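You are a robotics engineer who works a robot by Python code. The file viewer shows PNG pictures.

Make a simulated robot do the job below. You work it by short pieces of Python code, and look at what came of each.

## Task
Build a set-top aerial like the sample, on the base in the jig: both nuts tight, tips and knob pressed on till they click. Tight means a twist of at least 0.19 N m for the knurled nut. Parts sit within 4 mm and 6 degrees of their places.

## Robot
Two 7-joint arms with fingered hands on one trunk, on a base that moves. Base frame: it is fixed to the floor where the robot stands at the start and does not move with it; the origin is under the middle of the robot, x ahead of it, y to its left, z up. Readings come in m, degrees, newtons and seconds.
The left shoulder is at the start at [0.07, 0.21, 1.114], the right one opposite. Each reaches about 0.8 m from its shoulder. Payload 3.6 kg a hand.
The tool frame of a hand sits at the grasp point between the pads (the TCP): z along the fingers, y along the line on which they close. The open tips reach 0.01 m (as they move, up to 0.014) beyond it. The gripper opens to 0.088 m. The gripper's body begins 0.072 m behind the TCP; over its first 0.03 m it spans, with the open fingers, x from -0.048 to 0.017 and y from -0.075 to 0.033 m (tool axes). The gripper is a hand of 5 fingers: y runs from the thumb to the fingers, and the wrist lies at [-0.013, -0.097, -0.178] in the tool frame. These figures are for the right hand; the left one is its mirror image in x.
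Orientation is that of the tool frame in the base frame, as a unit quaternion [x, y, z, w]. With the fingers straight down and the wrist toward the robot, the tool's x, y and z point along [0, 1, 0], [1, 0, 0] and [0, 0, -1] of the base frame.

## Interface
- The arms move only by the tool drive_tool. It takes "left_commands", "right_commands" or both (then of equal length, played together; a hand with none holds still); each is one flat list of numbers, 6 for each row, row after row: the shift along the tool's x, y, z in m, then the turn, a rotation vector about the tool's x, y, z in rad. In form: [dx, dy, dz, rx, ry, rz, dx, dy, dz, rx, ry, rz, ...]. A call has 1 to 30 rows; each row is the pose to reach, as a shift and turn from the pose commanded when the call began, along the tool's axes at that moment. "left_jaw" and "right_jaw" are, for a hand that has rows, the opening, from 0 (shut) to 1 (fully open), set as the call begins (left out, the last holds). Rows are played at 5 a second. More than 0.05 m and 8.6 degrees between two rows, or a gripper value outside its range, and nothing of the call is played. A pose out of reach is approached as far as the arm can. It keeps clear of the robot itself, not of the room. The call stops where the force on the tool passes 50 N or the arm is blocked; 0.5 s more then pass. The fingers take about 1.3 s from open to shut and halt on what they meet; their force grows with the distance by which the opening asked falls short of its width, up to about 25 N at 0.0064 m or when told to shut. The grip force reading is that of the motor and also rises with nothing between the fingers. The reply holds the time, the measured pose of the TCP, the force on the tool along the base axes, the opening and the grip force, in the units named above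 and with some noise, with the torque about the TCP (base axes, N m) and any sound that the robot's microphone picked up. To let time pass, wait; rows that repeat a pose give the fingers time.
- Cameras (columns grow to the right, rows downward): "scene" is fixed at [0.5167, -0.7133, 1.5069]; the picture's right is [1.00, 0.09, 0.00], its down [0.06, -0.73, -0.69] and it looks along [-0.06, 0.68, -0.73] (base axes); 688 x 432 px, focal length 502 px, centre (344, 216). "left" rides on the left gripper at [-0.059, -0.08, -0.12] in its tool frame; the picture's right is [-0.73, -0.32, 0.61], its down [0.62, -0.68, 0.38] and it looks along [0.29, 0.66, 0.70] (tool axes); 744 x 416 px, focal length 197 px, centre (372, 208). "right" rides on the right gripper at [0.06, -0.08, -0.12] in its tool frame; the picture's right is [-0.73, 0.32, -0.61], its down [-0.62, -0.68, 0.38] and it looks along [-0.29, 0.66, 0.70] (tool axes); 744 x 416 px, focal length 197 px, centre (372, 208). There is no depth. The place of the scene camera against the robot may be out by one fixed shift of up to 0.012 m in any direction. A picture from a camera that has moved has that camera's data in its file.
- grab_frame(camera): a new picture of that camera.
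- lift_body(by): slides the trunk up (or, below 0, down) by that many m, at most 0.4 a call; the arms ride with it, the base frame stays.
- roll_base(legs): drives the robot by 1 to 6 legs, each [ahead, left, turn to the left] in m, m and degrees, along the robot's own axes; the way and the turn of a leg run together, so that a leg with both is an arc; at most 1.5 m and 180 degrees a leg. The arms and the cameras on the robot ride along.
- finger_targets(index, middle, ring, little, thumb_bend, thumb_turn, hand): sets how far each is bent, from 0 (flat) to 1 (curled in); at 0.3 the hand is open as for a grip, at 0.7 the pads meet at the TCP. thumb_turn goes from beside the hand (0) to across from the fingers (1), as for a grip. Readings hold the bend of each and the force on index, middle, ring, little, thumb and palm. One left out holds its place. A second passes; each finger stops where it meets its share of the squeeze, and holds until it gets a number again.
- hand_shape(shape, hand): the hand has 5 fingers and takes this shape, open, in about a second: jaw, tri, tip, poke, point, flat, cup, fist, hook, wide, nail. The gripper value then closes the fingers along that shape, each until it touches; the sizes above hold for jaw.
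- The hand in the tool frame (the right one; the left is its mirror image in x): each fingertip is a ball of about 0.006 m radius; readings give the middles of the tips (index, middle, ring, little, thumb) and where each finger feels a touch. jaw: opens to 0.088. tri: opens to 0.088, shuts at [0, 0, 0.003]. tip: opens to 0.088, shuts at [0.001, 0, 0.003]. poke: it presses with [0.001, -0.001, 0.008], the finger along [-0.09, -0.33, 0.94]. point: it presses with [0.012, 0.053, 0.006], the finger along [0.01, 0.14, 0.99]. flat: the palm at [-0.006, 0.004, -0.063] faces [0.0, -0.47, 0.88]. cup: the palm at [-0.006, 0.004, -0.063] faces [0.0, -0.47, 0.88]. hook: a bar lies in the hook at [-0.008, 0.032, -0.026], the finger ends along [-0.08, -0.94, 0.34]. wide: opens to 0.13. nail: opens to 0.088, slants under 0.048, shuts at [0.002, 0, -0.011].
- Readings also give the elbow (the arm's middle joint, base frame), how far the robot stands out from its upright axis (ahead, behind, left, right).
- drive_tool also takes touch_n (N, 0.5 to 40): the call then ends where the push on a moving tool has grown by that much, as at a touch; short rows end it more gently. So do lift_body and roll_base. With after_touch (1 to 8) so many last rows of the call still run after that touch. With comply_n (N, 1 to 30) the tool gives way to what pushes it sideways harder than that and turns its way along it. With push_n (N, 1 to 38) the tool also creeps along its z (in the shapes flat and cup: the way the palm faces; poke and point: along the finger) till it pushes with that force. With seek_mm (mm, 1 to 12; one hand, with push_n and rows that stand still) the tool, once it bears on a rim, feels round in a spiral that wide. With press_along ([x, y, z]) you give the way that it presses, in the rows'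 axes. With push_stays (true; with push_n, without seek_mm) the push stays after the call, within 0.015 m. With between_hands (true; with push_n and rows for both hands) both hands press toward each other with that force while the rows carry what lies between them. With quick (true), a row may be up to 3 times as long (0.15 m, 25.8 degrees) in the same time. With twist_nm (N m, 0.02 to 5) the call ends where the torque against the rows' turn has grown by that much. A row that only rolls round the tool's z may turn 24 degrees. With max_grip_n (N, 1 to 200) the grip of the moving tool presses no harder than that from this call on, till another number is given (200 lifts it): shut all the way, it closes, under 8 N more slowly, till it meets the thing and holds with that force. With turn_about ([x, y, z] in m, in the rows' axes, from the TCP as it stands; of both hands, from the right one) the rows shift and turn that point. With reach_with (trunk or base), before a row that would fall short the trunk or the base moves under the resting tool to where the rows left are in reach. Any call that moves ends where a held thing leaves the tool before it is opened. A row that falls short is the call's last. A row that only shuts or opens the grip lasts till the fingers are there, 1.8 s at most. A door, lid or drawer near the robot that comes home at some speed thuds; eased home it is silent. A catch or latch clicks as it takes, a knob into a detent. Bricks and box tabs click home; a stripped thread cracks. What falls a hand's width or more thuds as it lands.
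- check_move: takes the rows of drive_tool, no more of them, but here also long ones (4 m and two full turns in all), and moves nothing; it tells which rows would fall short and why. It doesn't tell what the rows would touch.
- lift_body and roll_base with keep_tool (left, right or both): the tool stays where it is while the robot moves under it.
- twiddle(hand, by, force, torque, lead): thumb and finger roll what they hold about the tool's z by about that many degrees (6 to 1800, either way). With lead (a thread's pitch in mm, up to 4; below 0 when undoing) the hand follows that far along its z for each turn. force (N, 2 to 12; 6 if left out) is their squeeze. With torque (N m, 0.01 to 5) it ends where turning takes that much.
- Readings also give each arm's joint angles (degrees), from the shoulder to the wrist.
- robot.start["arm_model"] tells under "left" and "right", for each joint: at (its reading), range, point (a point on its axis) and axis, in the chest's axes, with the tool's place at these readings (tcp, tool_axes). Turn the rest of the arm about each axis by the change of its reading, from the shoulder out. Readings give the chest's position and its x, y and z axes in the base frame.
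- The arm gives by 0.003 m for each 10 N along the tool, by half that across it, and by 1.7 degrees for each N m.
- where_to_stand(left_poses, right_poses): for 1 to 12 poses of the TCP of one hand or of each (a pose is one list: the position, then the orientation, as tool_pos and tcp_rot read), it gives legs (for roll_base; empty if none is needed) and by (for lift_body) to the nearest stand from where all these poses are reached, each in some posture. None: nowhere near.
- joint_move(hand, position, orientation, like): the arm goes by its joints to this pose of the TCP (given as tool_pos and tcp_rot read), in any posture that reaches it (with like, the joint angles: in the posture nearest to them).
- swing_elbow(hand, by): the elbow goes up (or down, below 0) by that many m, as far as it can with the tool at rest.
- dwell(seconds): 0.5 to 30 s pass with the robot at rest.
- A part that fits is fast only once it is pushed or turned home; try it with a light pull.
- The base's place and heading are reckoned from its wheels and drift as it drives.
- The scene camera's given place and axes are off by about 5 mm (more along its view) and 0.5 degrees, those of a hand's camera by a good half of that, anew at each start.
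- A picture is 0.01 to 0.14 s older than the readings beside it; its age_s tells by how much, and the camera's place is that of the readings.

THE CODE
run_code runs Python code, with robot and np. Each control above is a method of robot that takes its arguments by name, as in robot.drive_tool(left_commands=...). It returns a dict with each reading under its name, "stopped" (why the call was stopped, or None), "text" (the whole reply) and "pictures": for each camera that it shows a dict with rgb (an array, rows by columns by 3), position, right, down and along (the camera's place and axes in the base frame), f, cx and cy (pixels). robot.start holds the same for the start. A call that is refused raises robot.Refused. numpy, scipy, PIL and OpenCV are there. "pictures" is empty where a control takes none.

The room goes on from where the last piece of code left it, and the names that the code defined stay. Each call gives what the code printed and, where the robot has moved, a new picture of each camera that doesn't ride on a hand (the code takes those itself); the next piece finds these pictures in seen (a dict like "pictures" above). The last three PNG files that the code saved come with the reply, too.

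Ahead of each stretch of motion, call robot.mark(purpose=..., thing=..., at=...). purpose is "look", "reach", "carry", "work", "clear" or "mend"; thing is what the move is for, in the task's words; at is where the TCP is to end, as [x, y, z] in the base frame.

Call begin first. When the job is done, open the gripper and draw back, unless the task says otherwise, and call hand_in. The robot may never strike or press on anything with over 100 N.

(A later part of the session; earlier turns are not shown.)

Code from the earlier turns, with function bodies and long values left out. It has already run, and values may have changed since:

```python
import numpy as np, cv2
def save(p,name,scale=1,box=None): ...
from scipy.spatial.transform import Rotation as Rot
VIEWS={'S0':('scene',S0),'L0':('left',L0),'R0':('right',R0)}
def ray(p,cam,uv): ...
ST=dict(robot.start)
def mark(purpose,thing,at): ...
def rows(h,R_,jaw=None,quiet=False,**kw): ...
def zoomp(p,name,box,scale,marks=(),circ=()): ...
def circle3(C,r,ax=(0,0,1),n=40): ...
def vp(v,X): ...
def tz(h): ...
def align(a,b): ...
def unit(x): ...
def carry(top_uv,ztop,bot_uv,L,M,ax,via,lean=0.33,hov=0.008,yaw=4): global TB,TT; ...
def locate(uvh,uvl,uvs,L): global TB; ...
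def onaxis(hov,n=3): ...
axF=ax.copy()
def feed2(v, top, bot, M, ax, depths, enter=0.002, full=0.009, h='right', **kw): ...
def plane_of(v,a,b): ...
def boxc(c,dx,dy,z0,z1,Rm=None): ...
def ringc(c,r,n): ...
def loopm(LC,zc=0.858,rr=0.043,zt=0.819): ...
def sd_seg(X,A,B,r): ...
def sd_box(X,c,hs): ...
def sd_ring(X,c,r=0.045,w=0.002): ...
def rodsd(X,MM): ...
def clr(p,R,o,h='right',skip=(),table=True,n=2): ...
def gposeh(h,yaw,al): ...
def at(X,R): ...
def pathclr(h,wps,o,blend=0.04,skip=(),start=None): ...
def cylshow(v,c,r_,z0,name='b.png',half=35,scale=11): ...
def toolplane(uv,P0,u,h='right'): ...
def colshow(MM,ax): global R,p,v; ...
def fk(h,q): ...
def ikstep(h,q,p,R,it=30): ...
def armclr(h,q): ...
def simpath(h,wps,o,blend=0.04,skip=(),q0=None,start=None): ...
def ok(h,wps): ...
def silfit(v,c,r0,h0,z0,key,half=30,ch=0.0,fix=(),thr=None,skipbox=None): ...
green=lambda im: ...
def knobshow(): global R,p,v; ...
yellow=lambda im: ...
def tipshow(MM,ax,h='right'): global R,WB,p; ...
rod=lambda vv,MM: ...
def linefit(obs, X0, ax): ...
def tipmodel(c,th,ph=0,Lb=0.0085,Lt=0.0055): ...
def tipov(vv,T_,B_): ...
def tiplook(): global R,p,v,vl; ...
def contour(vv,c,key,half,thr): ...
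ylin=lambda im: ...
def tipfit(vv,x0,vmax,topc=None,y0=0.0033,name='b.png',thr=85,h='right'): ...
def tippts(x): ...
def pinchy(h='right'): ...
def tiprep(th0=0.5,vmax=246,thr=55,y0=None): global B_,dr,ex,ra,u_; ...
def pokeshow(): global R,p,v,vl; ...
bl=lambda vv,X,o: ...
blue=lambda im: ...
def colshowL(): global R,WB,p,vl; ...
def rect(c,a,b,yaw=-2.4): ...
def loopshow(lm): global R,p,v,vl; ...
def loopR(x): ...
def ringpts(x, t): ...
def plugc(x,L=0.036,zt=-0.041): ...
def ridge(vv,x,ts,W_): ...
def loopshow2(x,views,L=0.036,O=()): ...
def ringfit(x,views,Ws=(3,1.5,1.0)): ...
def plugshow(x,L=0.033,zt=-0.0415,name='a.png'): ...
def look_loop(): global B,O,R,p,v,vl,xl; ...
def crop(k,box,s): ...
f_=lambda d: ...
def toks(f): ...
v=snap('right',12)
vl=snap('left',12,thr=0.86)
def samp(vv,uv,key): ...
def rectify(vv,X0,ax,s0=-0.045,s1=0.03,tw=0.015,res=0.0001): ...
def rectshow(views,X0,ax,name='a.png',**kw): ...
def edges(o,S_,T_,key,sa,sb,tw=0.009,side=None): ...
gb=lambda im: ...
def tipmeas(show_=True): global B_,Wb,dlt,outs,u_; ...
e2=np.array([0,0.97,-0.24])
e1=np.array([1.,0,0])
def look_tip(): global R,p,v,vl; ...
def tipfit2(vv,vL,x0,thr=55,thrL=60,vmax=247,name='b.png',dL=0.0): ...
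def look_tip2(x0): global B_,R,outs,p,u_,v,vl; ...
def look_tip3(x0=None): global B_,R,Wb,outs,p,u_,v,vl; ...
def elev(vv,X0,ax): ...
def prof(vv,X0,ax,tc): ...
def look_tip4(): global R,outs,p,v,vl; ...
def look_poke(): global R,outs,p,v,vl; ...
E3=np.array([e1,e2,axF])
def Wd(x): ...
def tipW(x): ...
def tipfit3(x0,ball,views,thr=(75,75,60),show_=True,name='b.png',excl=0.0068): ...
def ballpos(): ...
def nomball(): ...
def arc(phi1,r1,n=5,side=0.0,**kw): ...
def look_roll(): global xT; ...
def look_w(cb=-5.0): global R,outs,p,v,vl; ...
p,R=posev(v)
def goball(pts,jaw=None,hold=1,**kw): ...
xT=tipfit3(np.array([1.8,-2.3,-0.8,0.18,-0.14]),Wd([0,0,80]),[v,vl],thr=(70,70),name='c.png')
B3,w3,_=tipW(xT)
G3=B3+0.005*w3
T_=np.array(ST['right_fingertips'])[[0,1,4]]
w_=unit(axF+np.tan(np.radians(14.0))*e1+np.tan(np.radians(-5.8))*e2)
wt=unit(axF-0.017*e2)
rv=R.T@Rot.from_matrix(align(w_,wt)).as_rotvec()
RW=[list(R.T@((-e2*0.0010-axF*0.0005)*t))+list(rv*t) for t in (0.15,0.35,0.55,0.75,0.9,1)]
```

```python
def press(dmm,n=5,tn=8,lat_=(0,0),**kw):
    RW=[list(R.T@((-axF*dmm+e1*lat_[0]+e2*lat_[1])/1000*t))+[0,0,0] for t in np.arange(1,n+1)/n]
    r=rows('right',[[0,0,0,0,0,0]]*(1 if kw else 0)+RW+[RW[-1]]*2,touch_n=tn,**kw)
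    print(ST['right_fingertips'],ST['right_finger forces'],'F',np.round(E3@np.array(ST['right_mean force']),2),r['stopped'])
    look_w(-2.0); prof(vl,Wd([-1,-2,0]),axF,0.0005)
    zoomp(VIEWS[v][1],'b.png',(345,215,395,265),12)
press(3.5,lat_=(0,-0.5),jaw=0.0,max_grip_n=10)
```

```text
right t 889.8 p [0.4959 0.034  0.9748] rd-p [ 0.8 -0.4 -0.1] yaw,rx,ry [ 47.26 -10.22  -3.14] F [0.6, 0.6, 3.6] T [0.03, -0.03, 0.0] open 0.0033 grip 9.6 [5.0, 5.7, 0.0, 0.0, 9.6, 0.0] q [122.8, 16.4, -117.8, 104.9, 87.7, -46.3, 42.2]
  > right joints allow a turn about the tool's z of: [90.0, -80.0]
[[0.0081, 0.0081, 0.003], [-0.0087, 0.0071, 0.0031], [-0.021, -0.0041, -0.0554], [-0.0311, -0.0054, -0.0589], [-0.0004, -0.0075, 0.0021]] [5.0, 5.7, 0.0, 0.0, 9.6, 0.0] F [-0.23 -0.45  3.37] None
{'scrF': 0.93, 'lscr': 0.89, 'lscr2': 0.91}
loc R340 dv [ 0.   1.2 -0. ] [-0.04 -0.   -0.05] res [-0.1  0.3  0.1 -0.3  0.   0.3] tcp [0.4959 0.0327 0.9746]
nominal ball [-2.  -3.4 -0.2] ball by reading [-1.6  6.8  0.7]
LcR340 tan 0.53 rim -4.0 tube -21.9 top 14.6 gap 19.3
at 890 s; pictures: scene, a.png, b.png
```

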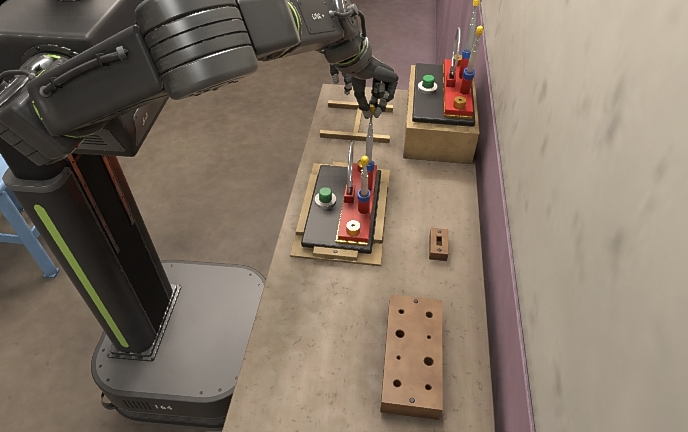

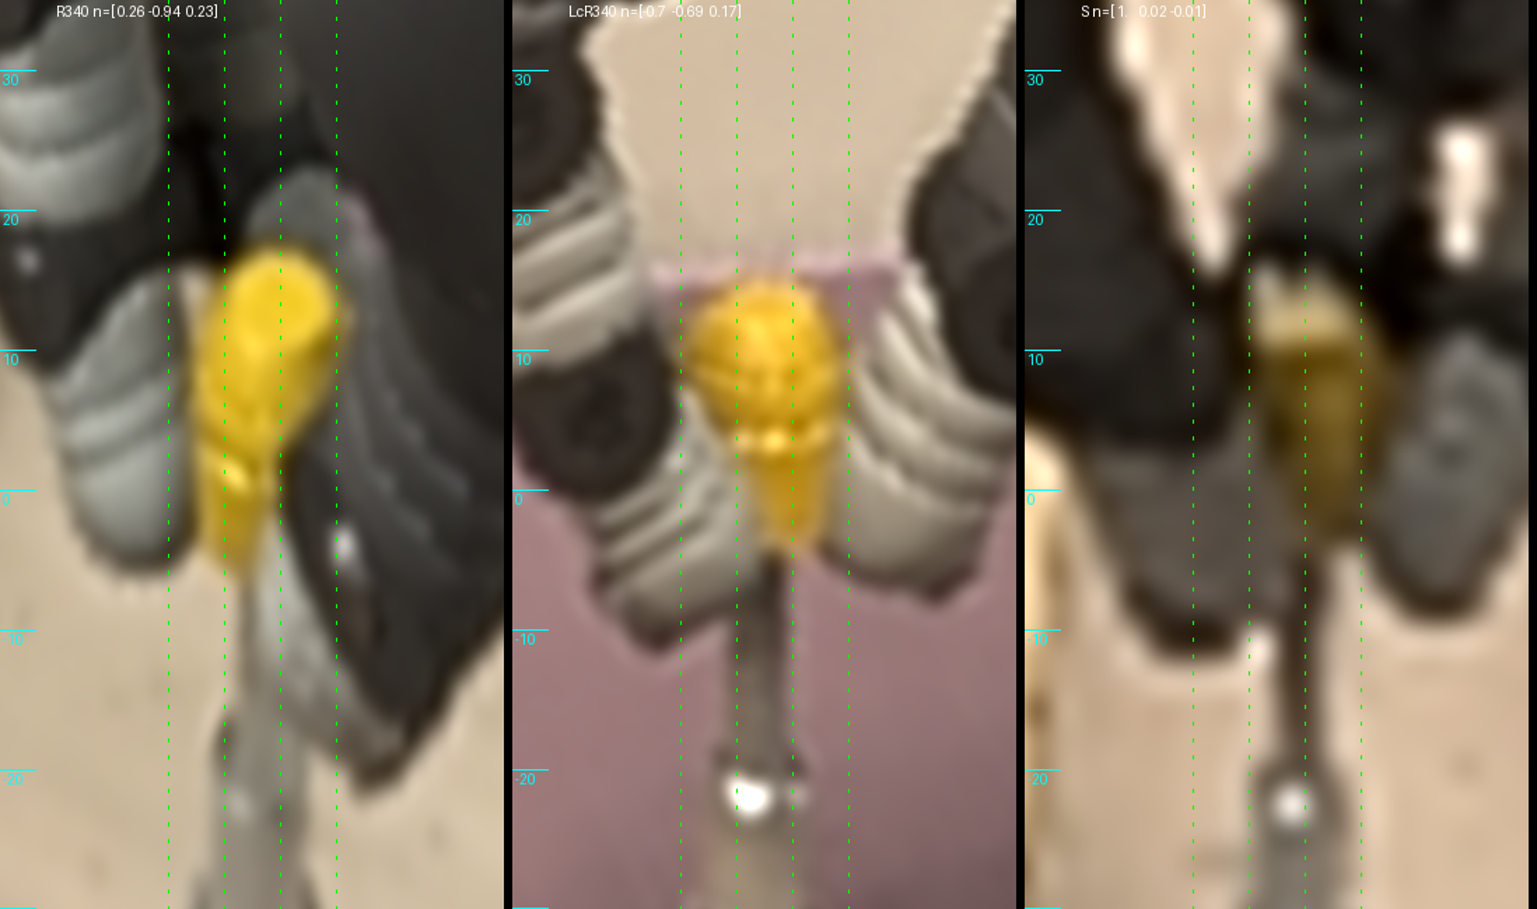

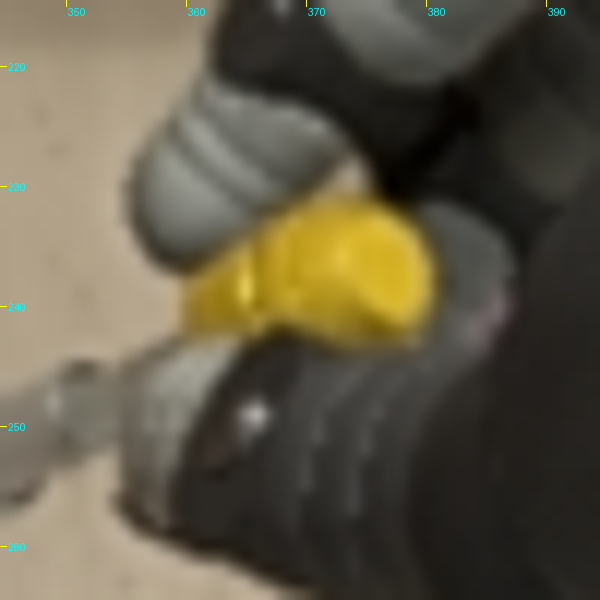

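```python
up_=R.T@axF
r=rows('right',[list(up_*0.0012)+[0,0,0],list(up_*0.0026)+[0,0,0]])
r=rows('right',[[0,0,0,0,0,0],[0,0,0,0,0,0],list(up_*0.0028)+[0,0,0],list(up_*0.0055)+[0,0,0]],jaw=0.2)
print(ST['right_fingertips'],ST['right_finger forces'])
look_w(-2.0); prof(vl,Wd([-1,-2,0]),axF,0.0)
xT=tipfit3(np.array([0.5,-2,-0.5,0,0]),Wd([0,0,80]),[v,vl],thr=(70,70),name='c.png')
```

```text
right t 890.8 p [0.495  0.0342 0.9759] rd-p [2.2 1.6 0.3] yaw,rx,ry [ 47.23 -10.35  -3.17] F [0.4, -0.3, 1.7] T [0.04, -0.01, 0.01] open 0.0033 grip 7.2 [4.3, 5.0, 0.0, 0.1, 7.1, 0.1] q [122.8, 16.3, -117.6, 104.7, 87.9, -46.5, 42.1]
  > right joints allow a turn about the tool's z of: [90.0, -80.0]
right t 893.0 p [0.4961 0.0351 0.9801] rd-p [1.  0.8 2.5] yaw,rx,ry [ 47.13 -10.38  -3.14] F [0.4, 0.2, 0.1] T [0.0, 0.03, 0.02] open 0.0176 grip 0.1 [0.1, 0.1, 0.1, 0.0, 0.0, 0.1] q [123.1, 16.3, -117.0, 104.3, 88.9, -47.1, 41.2]
  > right joints allow a turn about the tool's z of: [80.0, -80.0]
[[0.0084, 0.0152, 0.0027], [-0.0066, 0.0144, 0.0032], [-0.0214, -0.0052, -0.0469], [-0.0309, -0.0069, -0.0519], [0.0011, -0.0163, 0.0026]] [0.1, 0.1, 0.1, 0.0, 0.0, 0.1]
{'scrF': 0.95, 'lscr': 0.91, 'lscr2': 0.93}
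loc R341 dv [ 0.3  0.2 -0.1] [ 0.    0.02 -0.03] res [-0.1  0.1  0.1 -0.2  0.1  0.2] tcp [0.4963 0.0349 0.9803]
nominal ball [-1.6 -2.7  5.9] ball by reading [ 3.5 12.9  7.7]
LcR341 tan 0.53 rim -4.3 tube -21.8 top 14.9 gap 18.9
B [-1.1 -0.6 -0.6] tilt e1,e2 [ 3.  -6.3] bias [-0.5  -0.06] | ball [ 0.1  0.1 80. ] along 80.0 off [-3.   9.3  1.2]
at 893 s; pictures: scene, a.png, c.png
```

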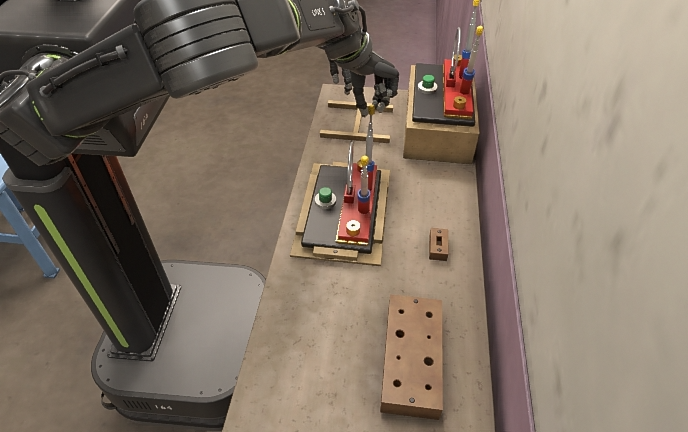

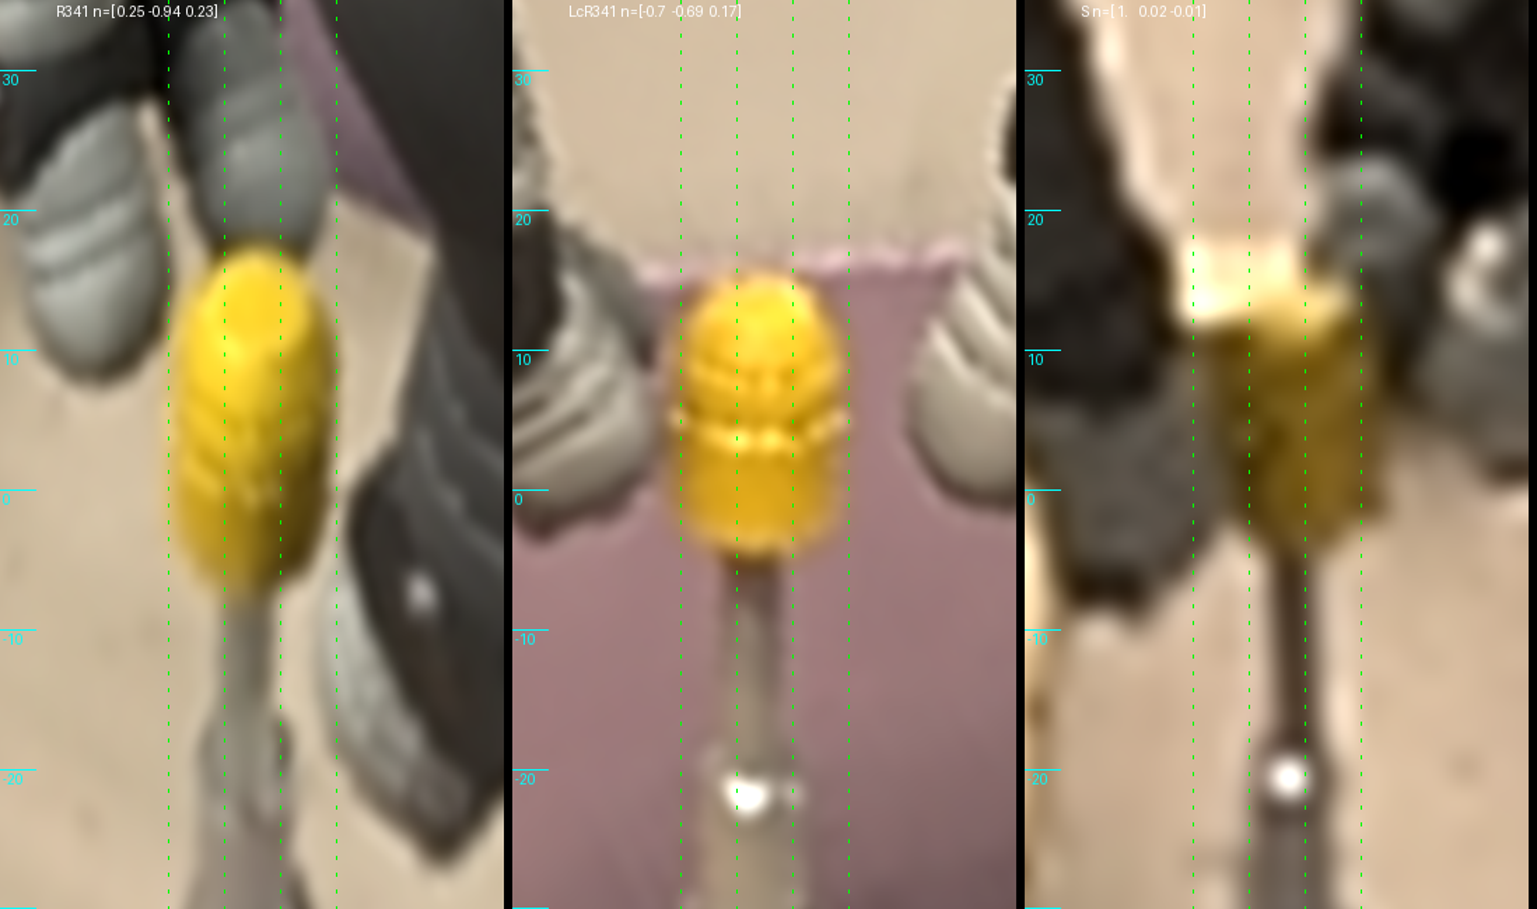

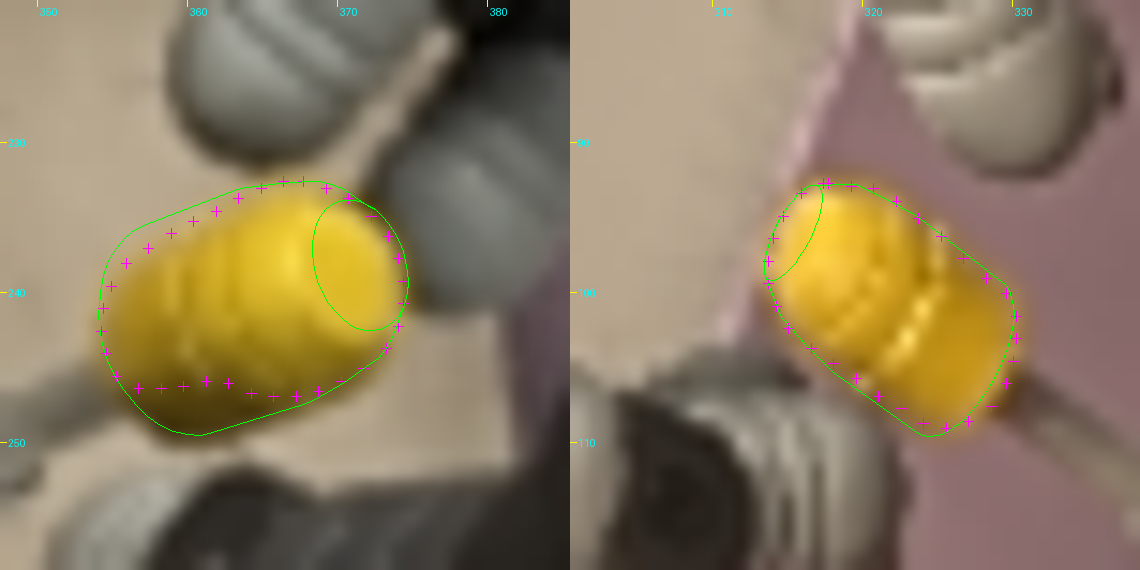

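```python
up_=R.T@axF
r=rows('right',[list(up_*0.0018+R.T@(e2*0.0005-e1*0.0004))+[0,0,0]])
r=rows('right',[[0,0,0,0,0,0]]*3,jaw=0.0,max_grip_n=7.5)
print(ST['right_fingertips'],ST['right_finger forces'],ST['right_touch'],np.round(E3@np.array(ST['right_mean force']),2))
look_w(-2.0); prof(vl,Wd([-1,-2,0]),axF,0.0005)
```

```text
right t 893.6 p [0.4951 0.0351 0.9821] rd-p [0.8 1.1 2.2] yaw,rx,ry [ 47.22 -10.42  -2.96] F [-0.3, -0.5, -0.3] T [0.0, 0.0, -0.02] open 0.0176 grip 0.1 [0.1, 0.0, 0.1, 0.0, 0.1, 0.0] q [123.2, 16.3, -116.8, 104.4, 89.0, -47.2, 41.3]
  > right joints allow a turn about the tool's z of: [80.0, -80.0]
right t 895.2 p [0.495  0.035  0.9823] rd-p [0.8 1.2 2.2] yaw,rx,ry [ 47.23 -10.41  -2.97] F [-0.1, 0.1, 0.4] T [0.03, -0.02, -0.01] open 0.0054 grip 6.2 [2.6, 2.2, 0.0, 0.0, 4.7, 0.0] q [123.2, 16.3, -116.8, 104.4, 89.0, -47.2, 41.3]
  > right joints allow a turn about the tool's z of: [80.0, -80.0]
[[0.0064, 0.0094, 0.003], [-0.0067, 0.0078, 0.0025], [-0.0213, -0.0058, -0.0513], [-0.0298, -0.0066, -0.0563], [0.0003, -0.0078, 0.0019]] [2.6, 2.2, 0.0, 0.0, 4.7, 0.0] [[0.0035, 0.0063, 0.003], [-0.0043, 0.005, 0.003], None, None, [-0.0002, -0.0039, 0.0032]] [0.04 0.24 0.17]
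{'scrF': 0.96, 'lscr': 0.93, 'lscr2': 0.94}
loc R342 dv [ 0.6 -0.3  0.4] [0.02 0.04 0.  ] res [ 0.1 -0.1 -0.1 -0.2  0.2  0.2] tcp [0.4958 0.0353 0.9826]
nominal ball [-2.1 -2.8  8.2] ball by reading [0.5 7.2 9.2]
LcR342 tan 0.53 rim -4.0 tube -21.8 top 14.9 gap 19.2
at 895 s; pictures: scene, a.png
```

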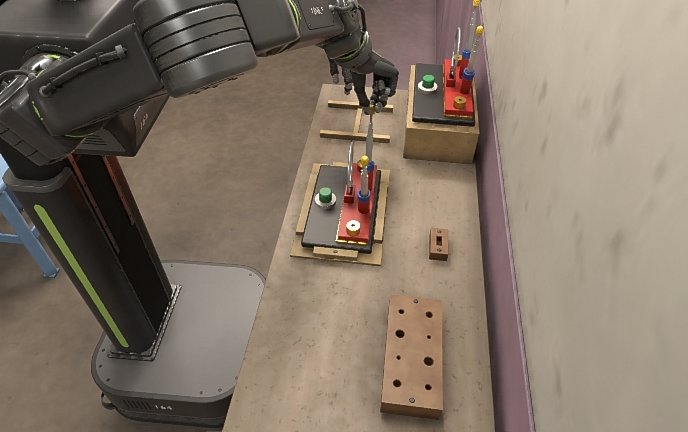

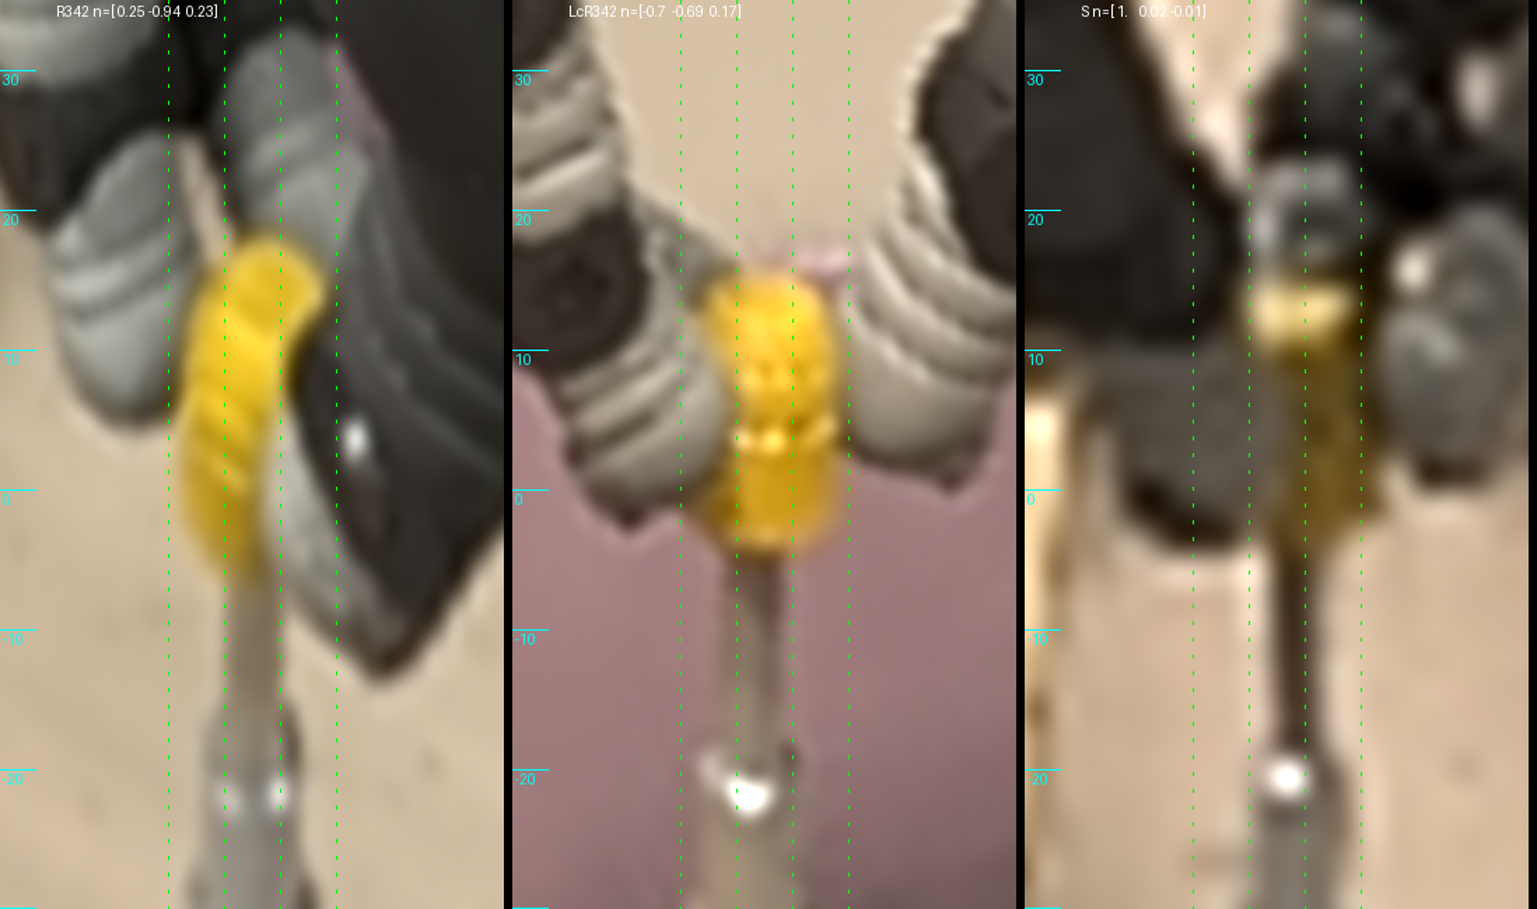

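```python
rv=R.T@Rot.from_matrix(align(unit(axF-0.07*e2-0.02*e1),axF)).as_rotvec()
RW=[[0,0,0]+list(rv*0.5),[0,0,0]+list(rv)]
for t in np.arange(1,7)/6: RW.append(list(R.T@((-axF*6.5-e2*0.8)/1000*t))+list(rv))
r=rows('right',RW+[RW[-1]]*2,jaw=0.0,max_grip_n=11,turn_about=[0,0.001,0.0105],touch_n=11)
print(ST['right_fingertips'],ST['right_finger forces'],'F',np.round(E3@np.array(ST['right_mean force']),2),r['stopped'])
look_w(-2.0); prof(vl,Wd([-1,-2,0]),axF,0.0005)
```

```text
right t 897.4 p [0.4954 0.0358 0.9774] rd-p [0.7 1.3 3.1] yaw,rx,ry [ 47.01 -14.73  -2.13] F [0.1, 1.7, 4.8] T [0.01, 0.0, -0.03] open 0.0052 grip 11.0 [6.2, 4.7, 0.0, 0.0, 9.8, 0.0] q [123.0, 13.5, -116.8, 101.7, 91.4, -51.0, 39.0]
  > right joints allow a turn about the tool's z of: [80.0, -80.0]
[[0.0077, 0.0086, 0.0042], [-0.0085, 0.0072, 0.0024], [-0.0211, -0.0037, -0.0549], [-0.0319, -0.0042, -0.0594], [0.0004, -0.0074, 0.0019]] [6.2, 4.7, 0.0, 0.0, 9.8, 0.0] F [-0.19 -0.55  6.31] None
{'scrN': 0.98, 'scrF': 0.94, 'lscr': 0.92, 'lscr2': 0.9}
loc R343 dv [ 1.   0.3 -0.5] [-0.03  0.04 -0.04] res [-0.1  0.2  0.1  0.   0.1 -0.4  0.2  0.1] tcp [0.4958 0.0353 0.9784]
nominal ball [-2.1 -2.1  4. ] ball by reading [-0.9  8.2  2.9]
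LcR343 tan 0.53 rim -6.1 tube -27.0 top 12.3 gap 22.3
at 897 s; pictures: scene, a.png
```

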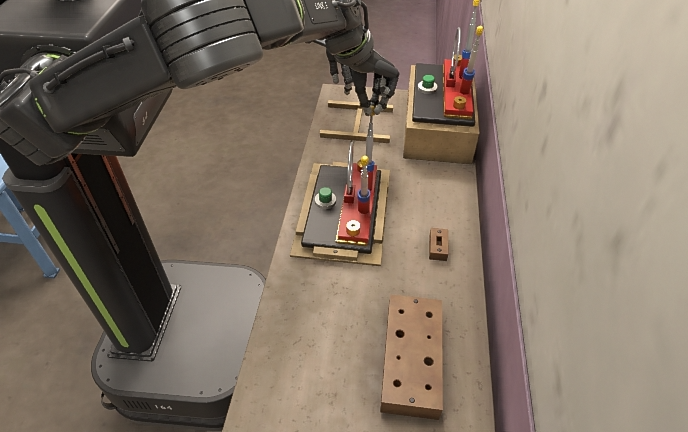

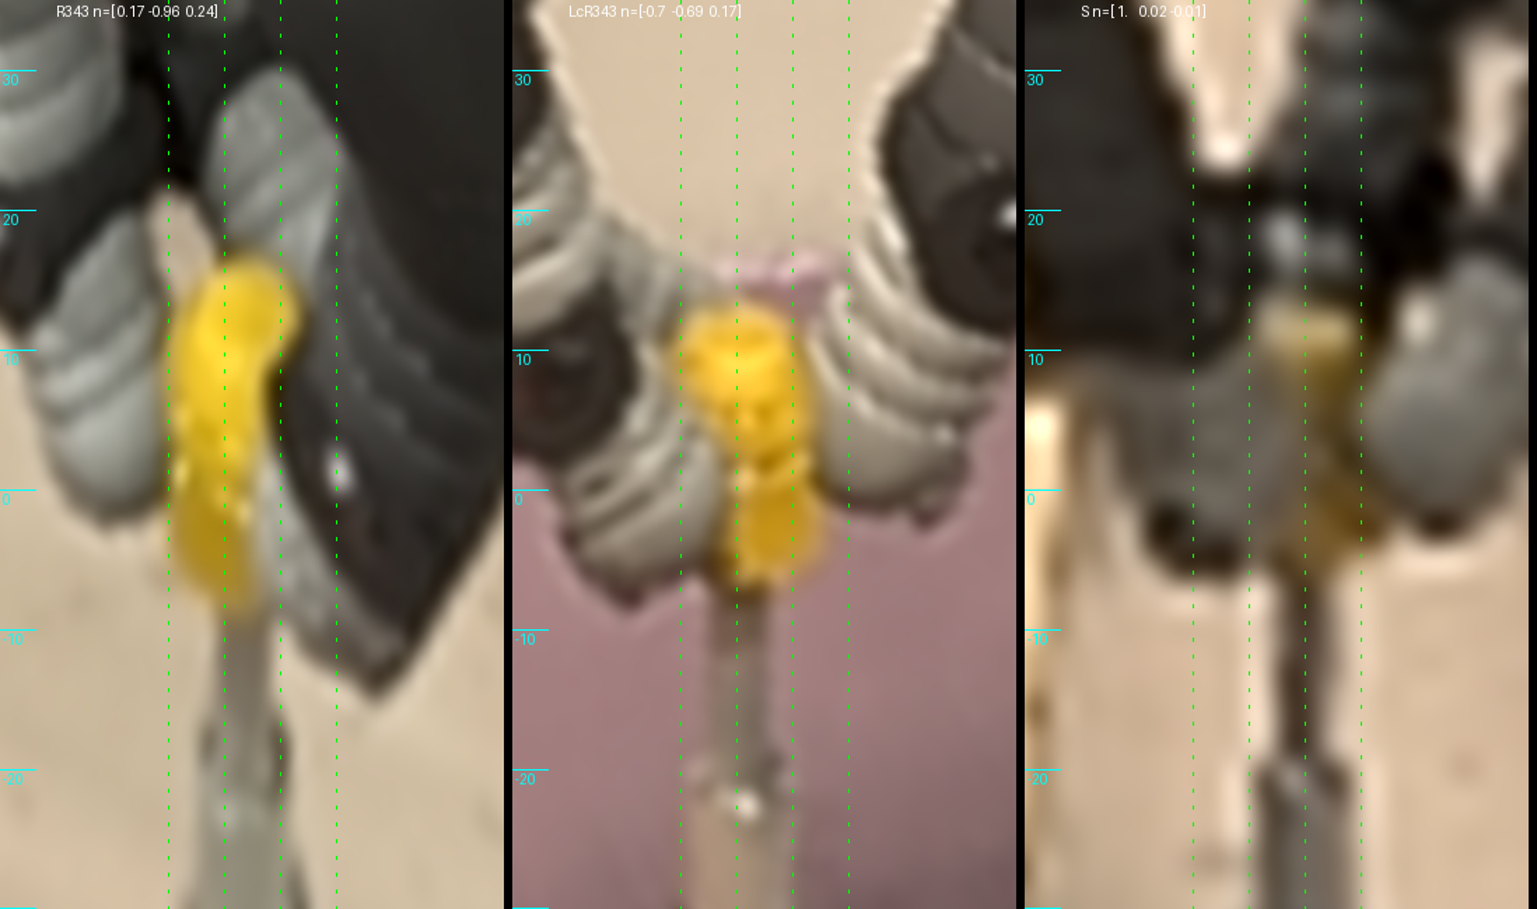

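```python
press(6.0,n=6,tn=8,lat_=(0,-1.5))
print(r['text'][-300:] if 'heard' in r['text'] else '')
```

```text
right t 899.2 p [0.4956 0.0342 0.9727] rd-p [ 1.1 -0.6  1.5] yaw,rx,ry [ 46.91 -14.64  -2.15] F [0.9, 1.3, 6.0] T [0.02, 0.0, -0.03] open 0.0049 grip 11.5 [11.2, 8.1, 0.1, 0.0, 9.3, 0.0] q [122.6, 13.9, -117.2, 102.3, 90.5, -50.6, 39.6]
  > right joints allow a turn about the tool's z of: [80.0, -80.0]
  > heard: snap
[[0.0077, 0.0086, 0.0042], [-0.008, 0.0057, 0.002], [-0.0211, -0.0037, -0.0549], [-0.0319, -0.0042, -0.0594], [-0.001, -0.0061, 0.0021]] [11.2, 8.1, 0.1, 0.0, 9.3, 0.0] F [ 0.01 -0.06  5.98] None
{'scrN': 0.98, 'scrF': 0.93, 'lscr': 0.93, 'lscr2': 0.94}
loc R344 dv [ 0.7  1.6 -0.5] [-0.07  0.02 -0.08] res [-0.   0.3  0.1  0.2 -0.1 -0.4  0.3  0. ] tcp [0.4958 0.0324 0.9735]
nominal ball [-2.1 -3.7 -1.5] ball by reading [-0.9  6.6 -2.6]
LcR344 tan 0.53 rim -9.3 tube -21.9 top 9.6 gap 14.0
at 899 s; pictures: scene, a.png, b.png
```

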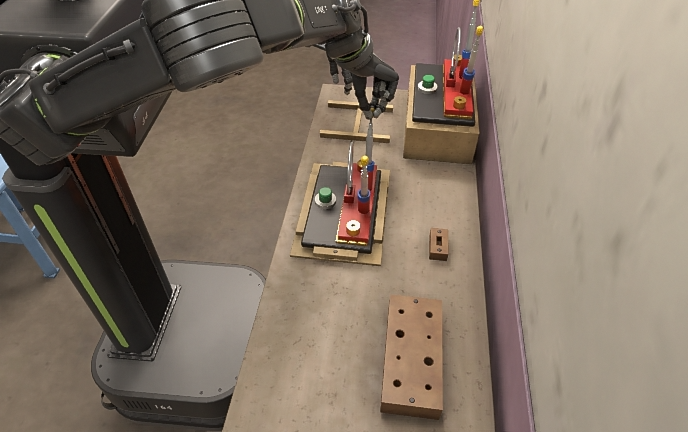

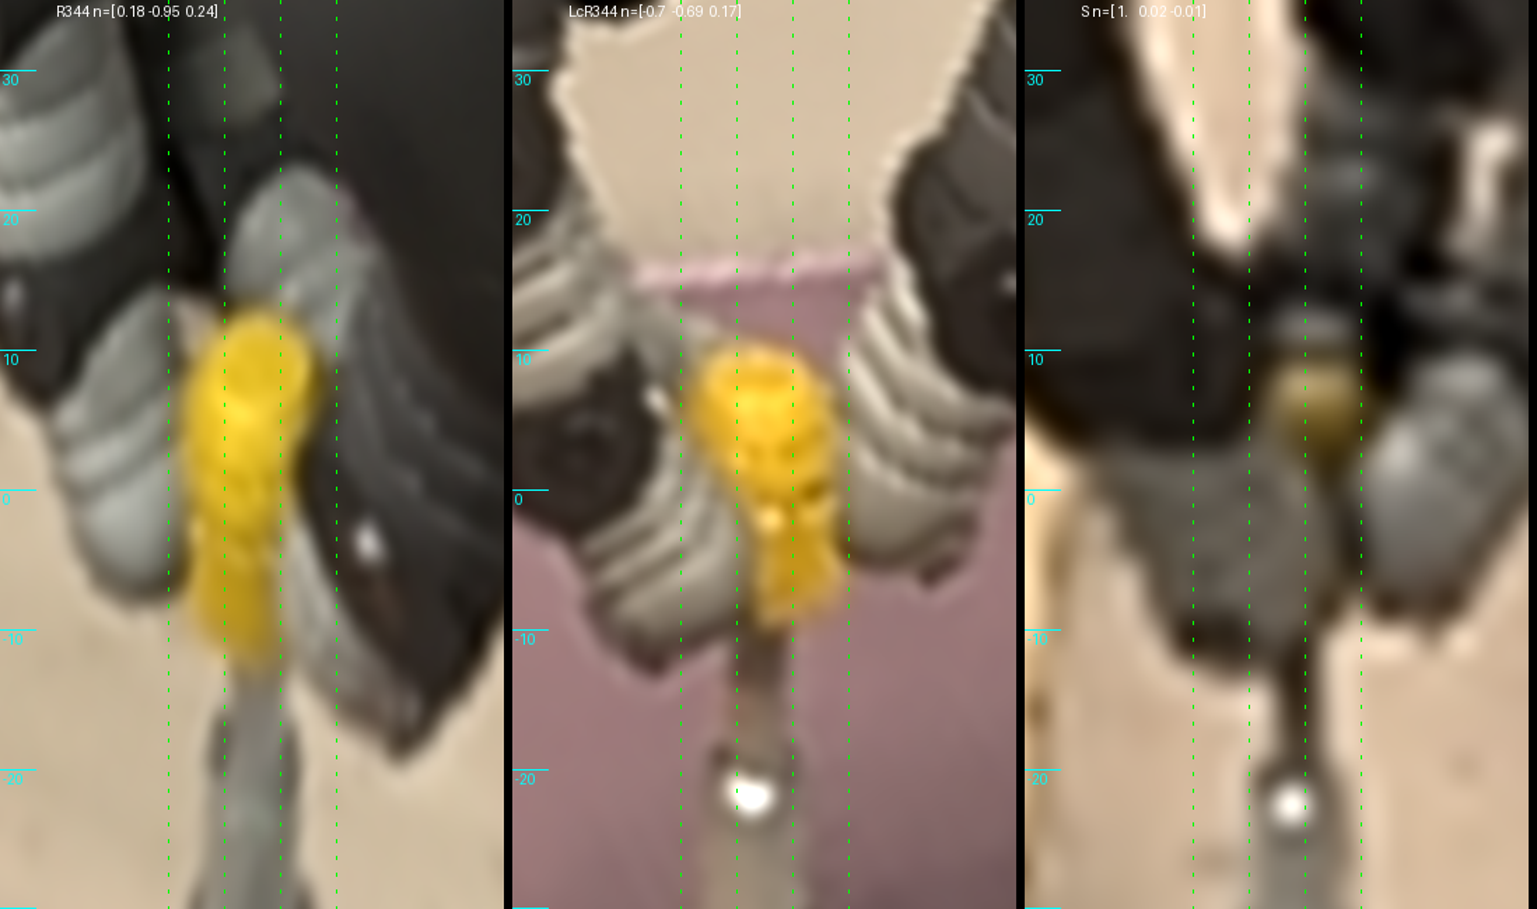

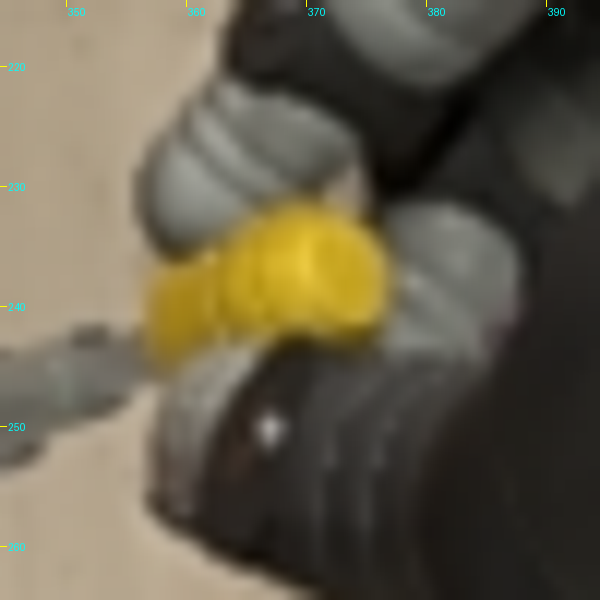

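```python
press(2.0,n=3,tn=5,lat_=(0,-0.3))
```

```text
right t 900.5 p [0.4969 0.0343 0.9727] rd-p [ 0.8 -0.2  0.1] yaw,rx,ry [ 46.97 -14.58  -2.18] F [0.3, 0.5, 5.8] T [0.03, -0.02, 0.0] open 0.0049 grip 10.6 [10.9, 8.1, 0.0, 0.1, 9.2, 0.0] q [122.5, 13.9, -117.3, 102.3, 90.3, -50.5, 39.7]
  > right joints allow a turn about the tool's z of: [80.0, -80.0]
[[0.0077, 0.0086, 0.0042], [-0.008, 0.0057, 0.002], [-0.0211, -0.0037, -0.0549], [-0.0319, -0.0042, -0.0594], [-0.001, -0.0061, 0.0021]] [10.9, 8.1, 0.0, 0.1, 9.2, 0.0] F [ 0.31 -0.01  6.25] None
{'scrN': 0.98, 'scrF': 0.93, 'lscr': 0.9, 'lscr2': 0.91}
loc R345 dv [-0.2  1.9 -0.5] [-0.08 -0.03 -0.04] res [-0.2  0.1  0.   0.3  0.1 -0.4  0.   0.1] tcp [0.4963 0.0321 0.9727]
nominal ball [-1.7 -3.8 -2.4] ball by reading [-0.5  6.5 -3.5]
LcR345 tan 0.53 rim -10.5 tube -21.9 top 8.5 gap 12.8
at 901 s; pictures: scene, a.png, b.png
```

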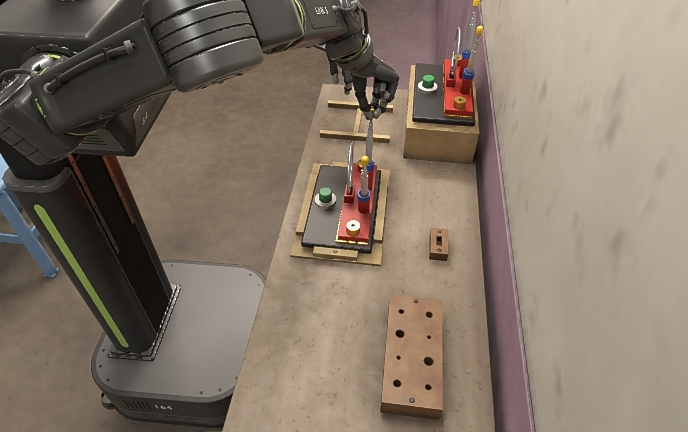

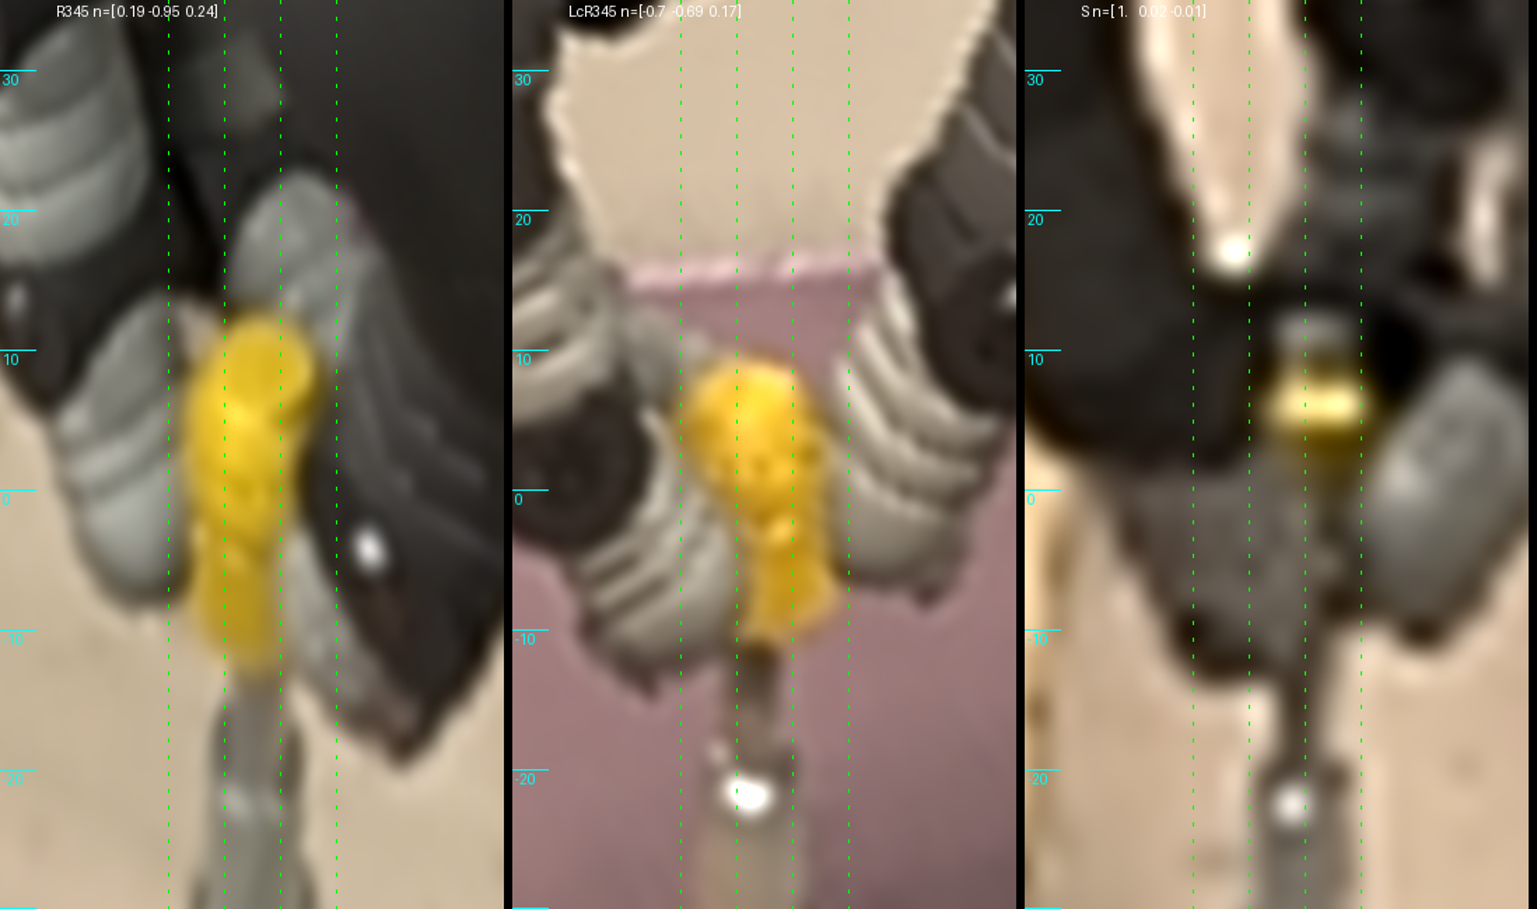

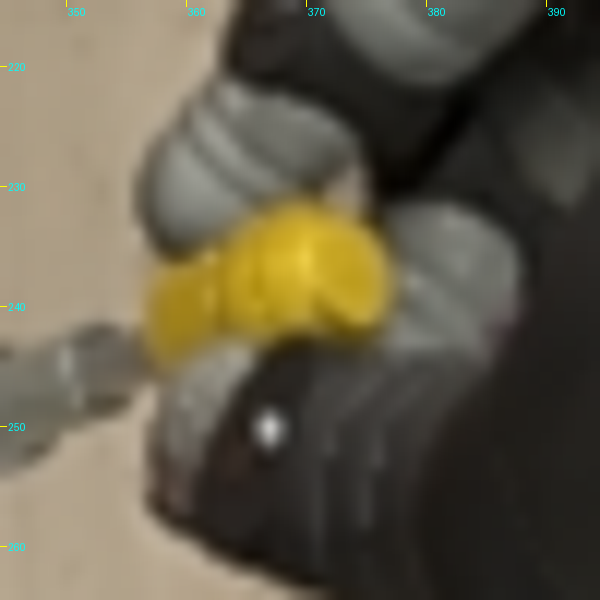

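```python
press(3.0,n=4,tn=4,lat_=(0,-0.3))
```

```text
right t 901.9 p [0.4959 0.0324 0.9709] rd-p [-0.7  0.4  0.5] yaw,rx,ry [ 46.87 -14.59  -2.25] F [0.1, 2.3, 9.7] T [0.0, -0.02, 0.03] open 0.0058 grip 10.9 [12.9, 9.1, 0.0, 0.1, 10.2, 0.0] q [122.3, 14.0, -117.5, 102.6, 89.7, -50.2, 40.1]
  > right joints allow a turn about the tool's z of: [80.0, -80.0]
[[0.006, 0.0091, 0.0029], [-0.0078, 0.005, 0.0006], [-0.0211, -0.0037, -0.0549], [-0.0319, -0.0042, -0.0594], [-0.0003, -0.0075, 0.0019]] [12.9, 9.1, 0.0, 0.1, 10.2, 0.0] F [-0.04 -0.02  9.41] None
{'scrN': 0.97, 'scrF': 0.95, 'lscr': 0.9, 'lscr2': 0.94}
loc R346 dv [-0.2  0.6  0.1] [-0.   -0.03 -0.05] res [-0.1  0.2  0.1  0.3  0.1 -0.5 -0.1 -0. ] tcp [0.4957 0.0318 0.9706]
nominal ball [-2.3 -3.6 -4.5] ball by reading [ 0.5  5.9 -4.2]
LcR346 tan 0.53 rim -10.9 tube -21.9 top 8.2 gap 12.4
at 902 s; pictures: scene, a.png, b.png
```

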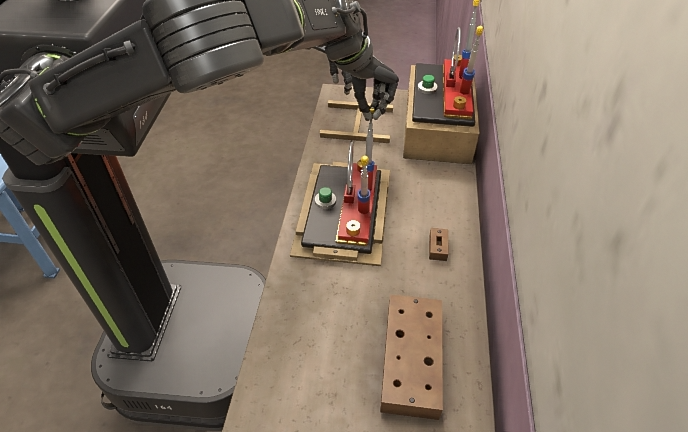

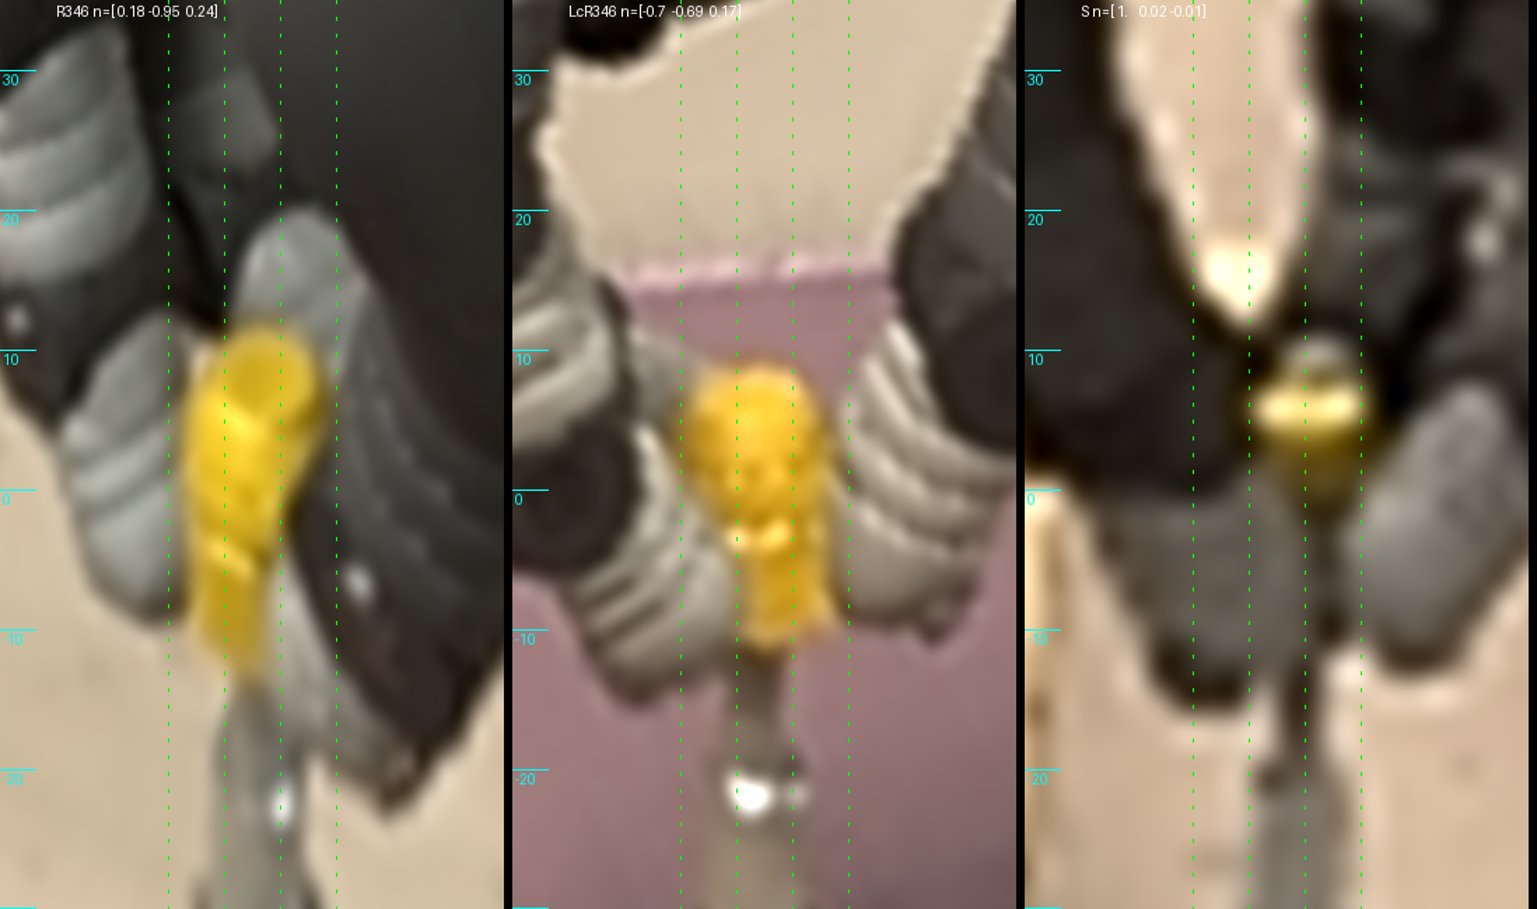

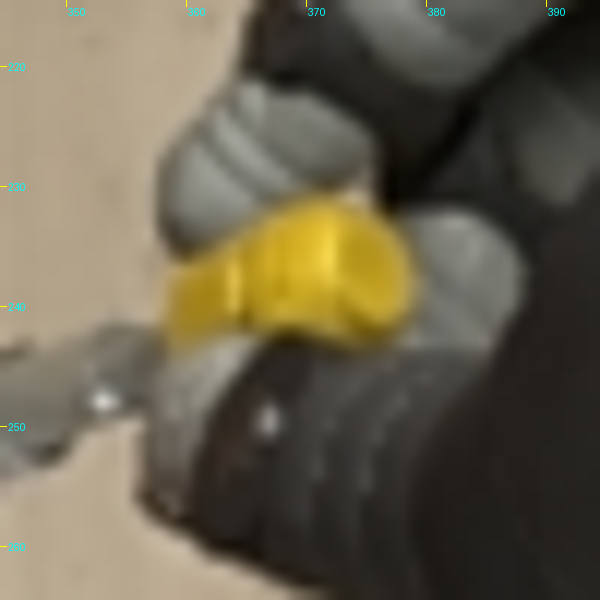

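```python
mark('clear','second tip',p+0.07*axF)
RW=[list(R.T@((axF*4.8+e2*1.5)/1000*t))+[0,0,0] for t in (0.35,0.7,1)]
r=rows('right',RW)
up_=R.T@axF
r=rows('right',[[0,0,0,0,0,0]]*2+[list(up_*d)+[0,0,0] for d in (0.004,0.014,0.03,0.048,0.062,0.068)],jaw=0.4)
look_w(0.0); prof(vl,Wd([-1,0,0]),axF,0.0)
save(VIEWS[v][1],'b.png',2)
save(VIEWS[vl][1],'c.png',2)
```

```text
right t 903.1 p [0.4955 0.0339 0.9706] rd-p [0.8 1.  1.6] yaw,rx,ry [ 46.9  -14.75  -1.99] F [-0.5, 1.0, 2.9] T [0.0, -0.03, -0.03] open 0.0043 grip 11.1 [8.2, 4.3, 0.0, 0.0, 7.9, 0.0] q [122.3, 13.8, -117.2, 102.3, 90.2, -50.6, 39.8]
  > right joints allow a turn about the tool's z of: [80.0, -80.0]
right t 906.4 p [0.4952 0.0499 1.0366] rd-p [0.8 0.  1.5] yaw,rx,ry [ 46.89 -14.7   -2.03] F [-0.3, -0.3, -0.5] T [-0.01, 0.01, 0.01] open 0.0334 grip 0.0 [0.0, 0.1, 0.1, 0.0, 0.1, 0.0] q [126.9, 12.4, -111.9, 96.7, 100.0, -56.7, 32.7]
  > right joints allow a turn about the tool's z of: [70.0, -70.0]
{'scrN': 0.97, 'scrF': 0.92, 'lscr': 0.89, 'lscr2': 0.89}
loc R347 dv [ 0.2  1.1 -0.2] [-0.05 -0.   -0.06] res [-0.1  0.1  0.   0.3  0.  -0.4  0.1  0.1] tcp [0.4952 0.0487 1.0368]
nominal ball [-2.8 -3.1 63.8] ball by reading [ 9.7 18.  64.3]
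LcR347 tan 0.54 rim -10.2 tube -21.2 top 9.5 gap 12.4
at 906 s; pictures: scene, a.png, b.png, c.png
```

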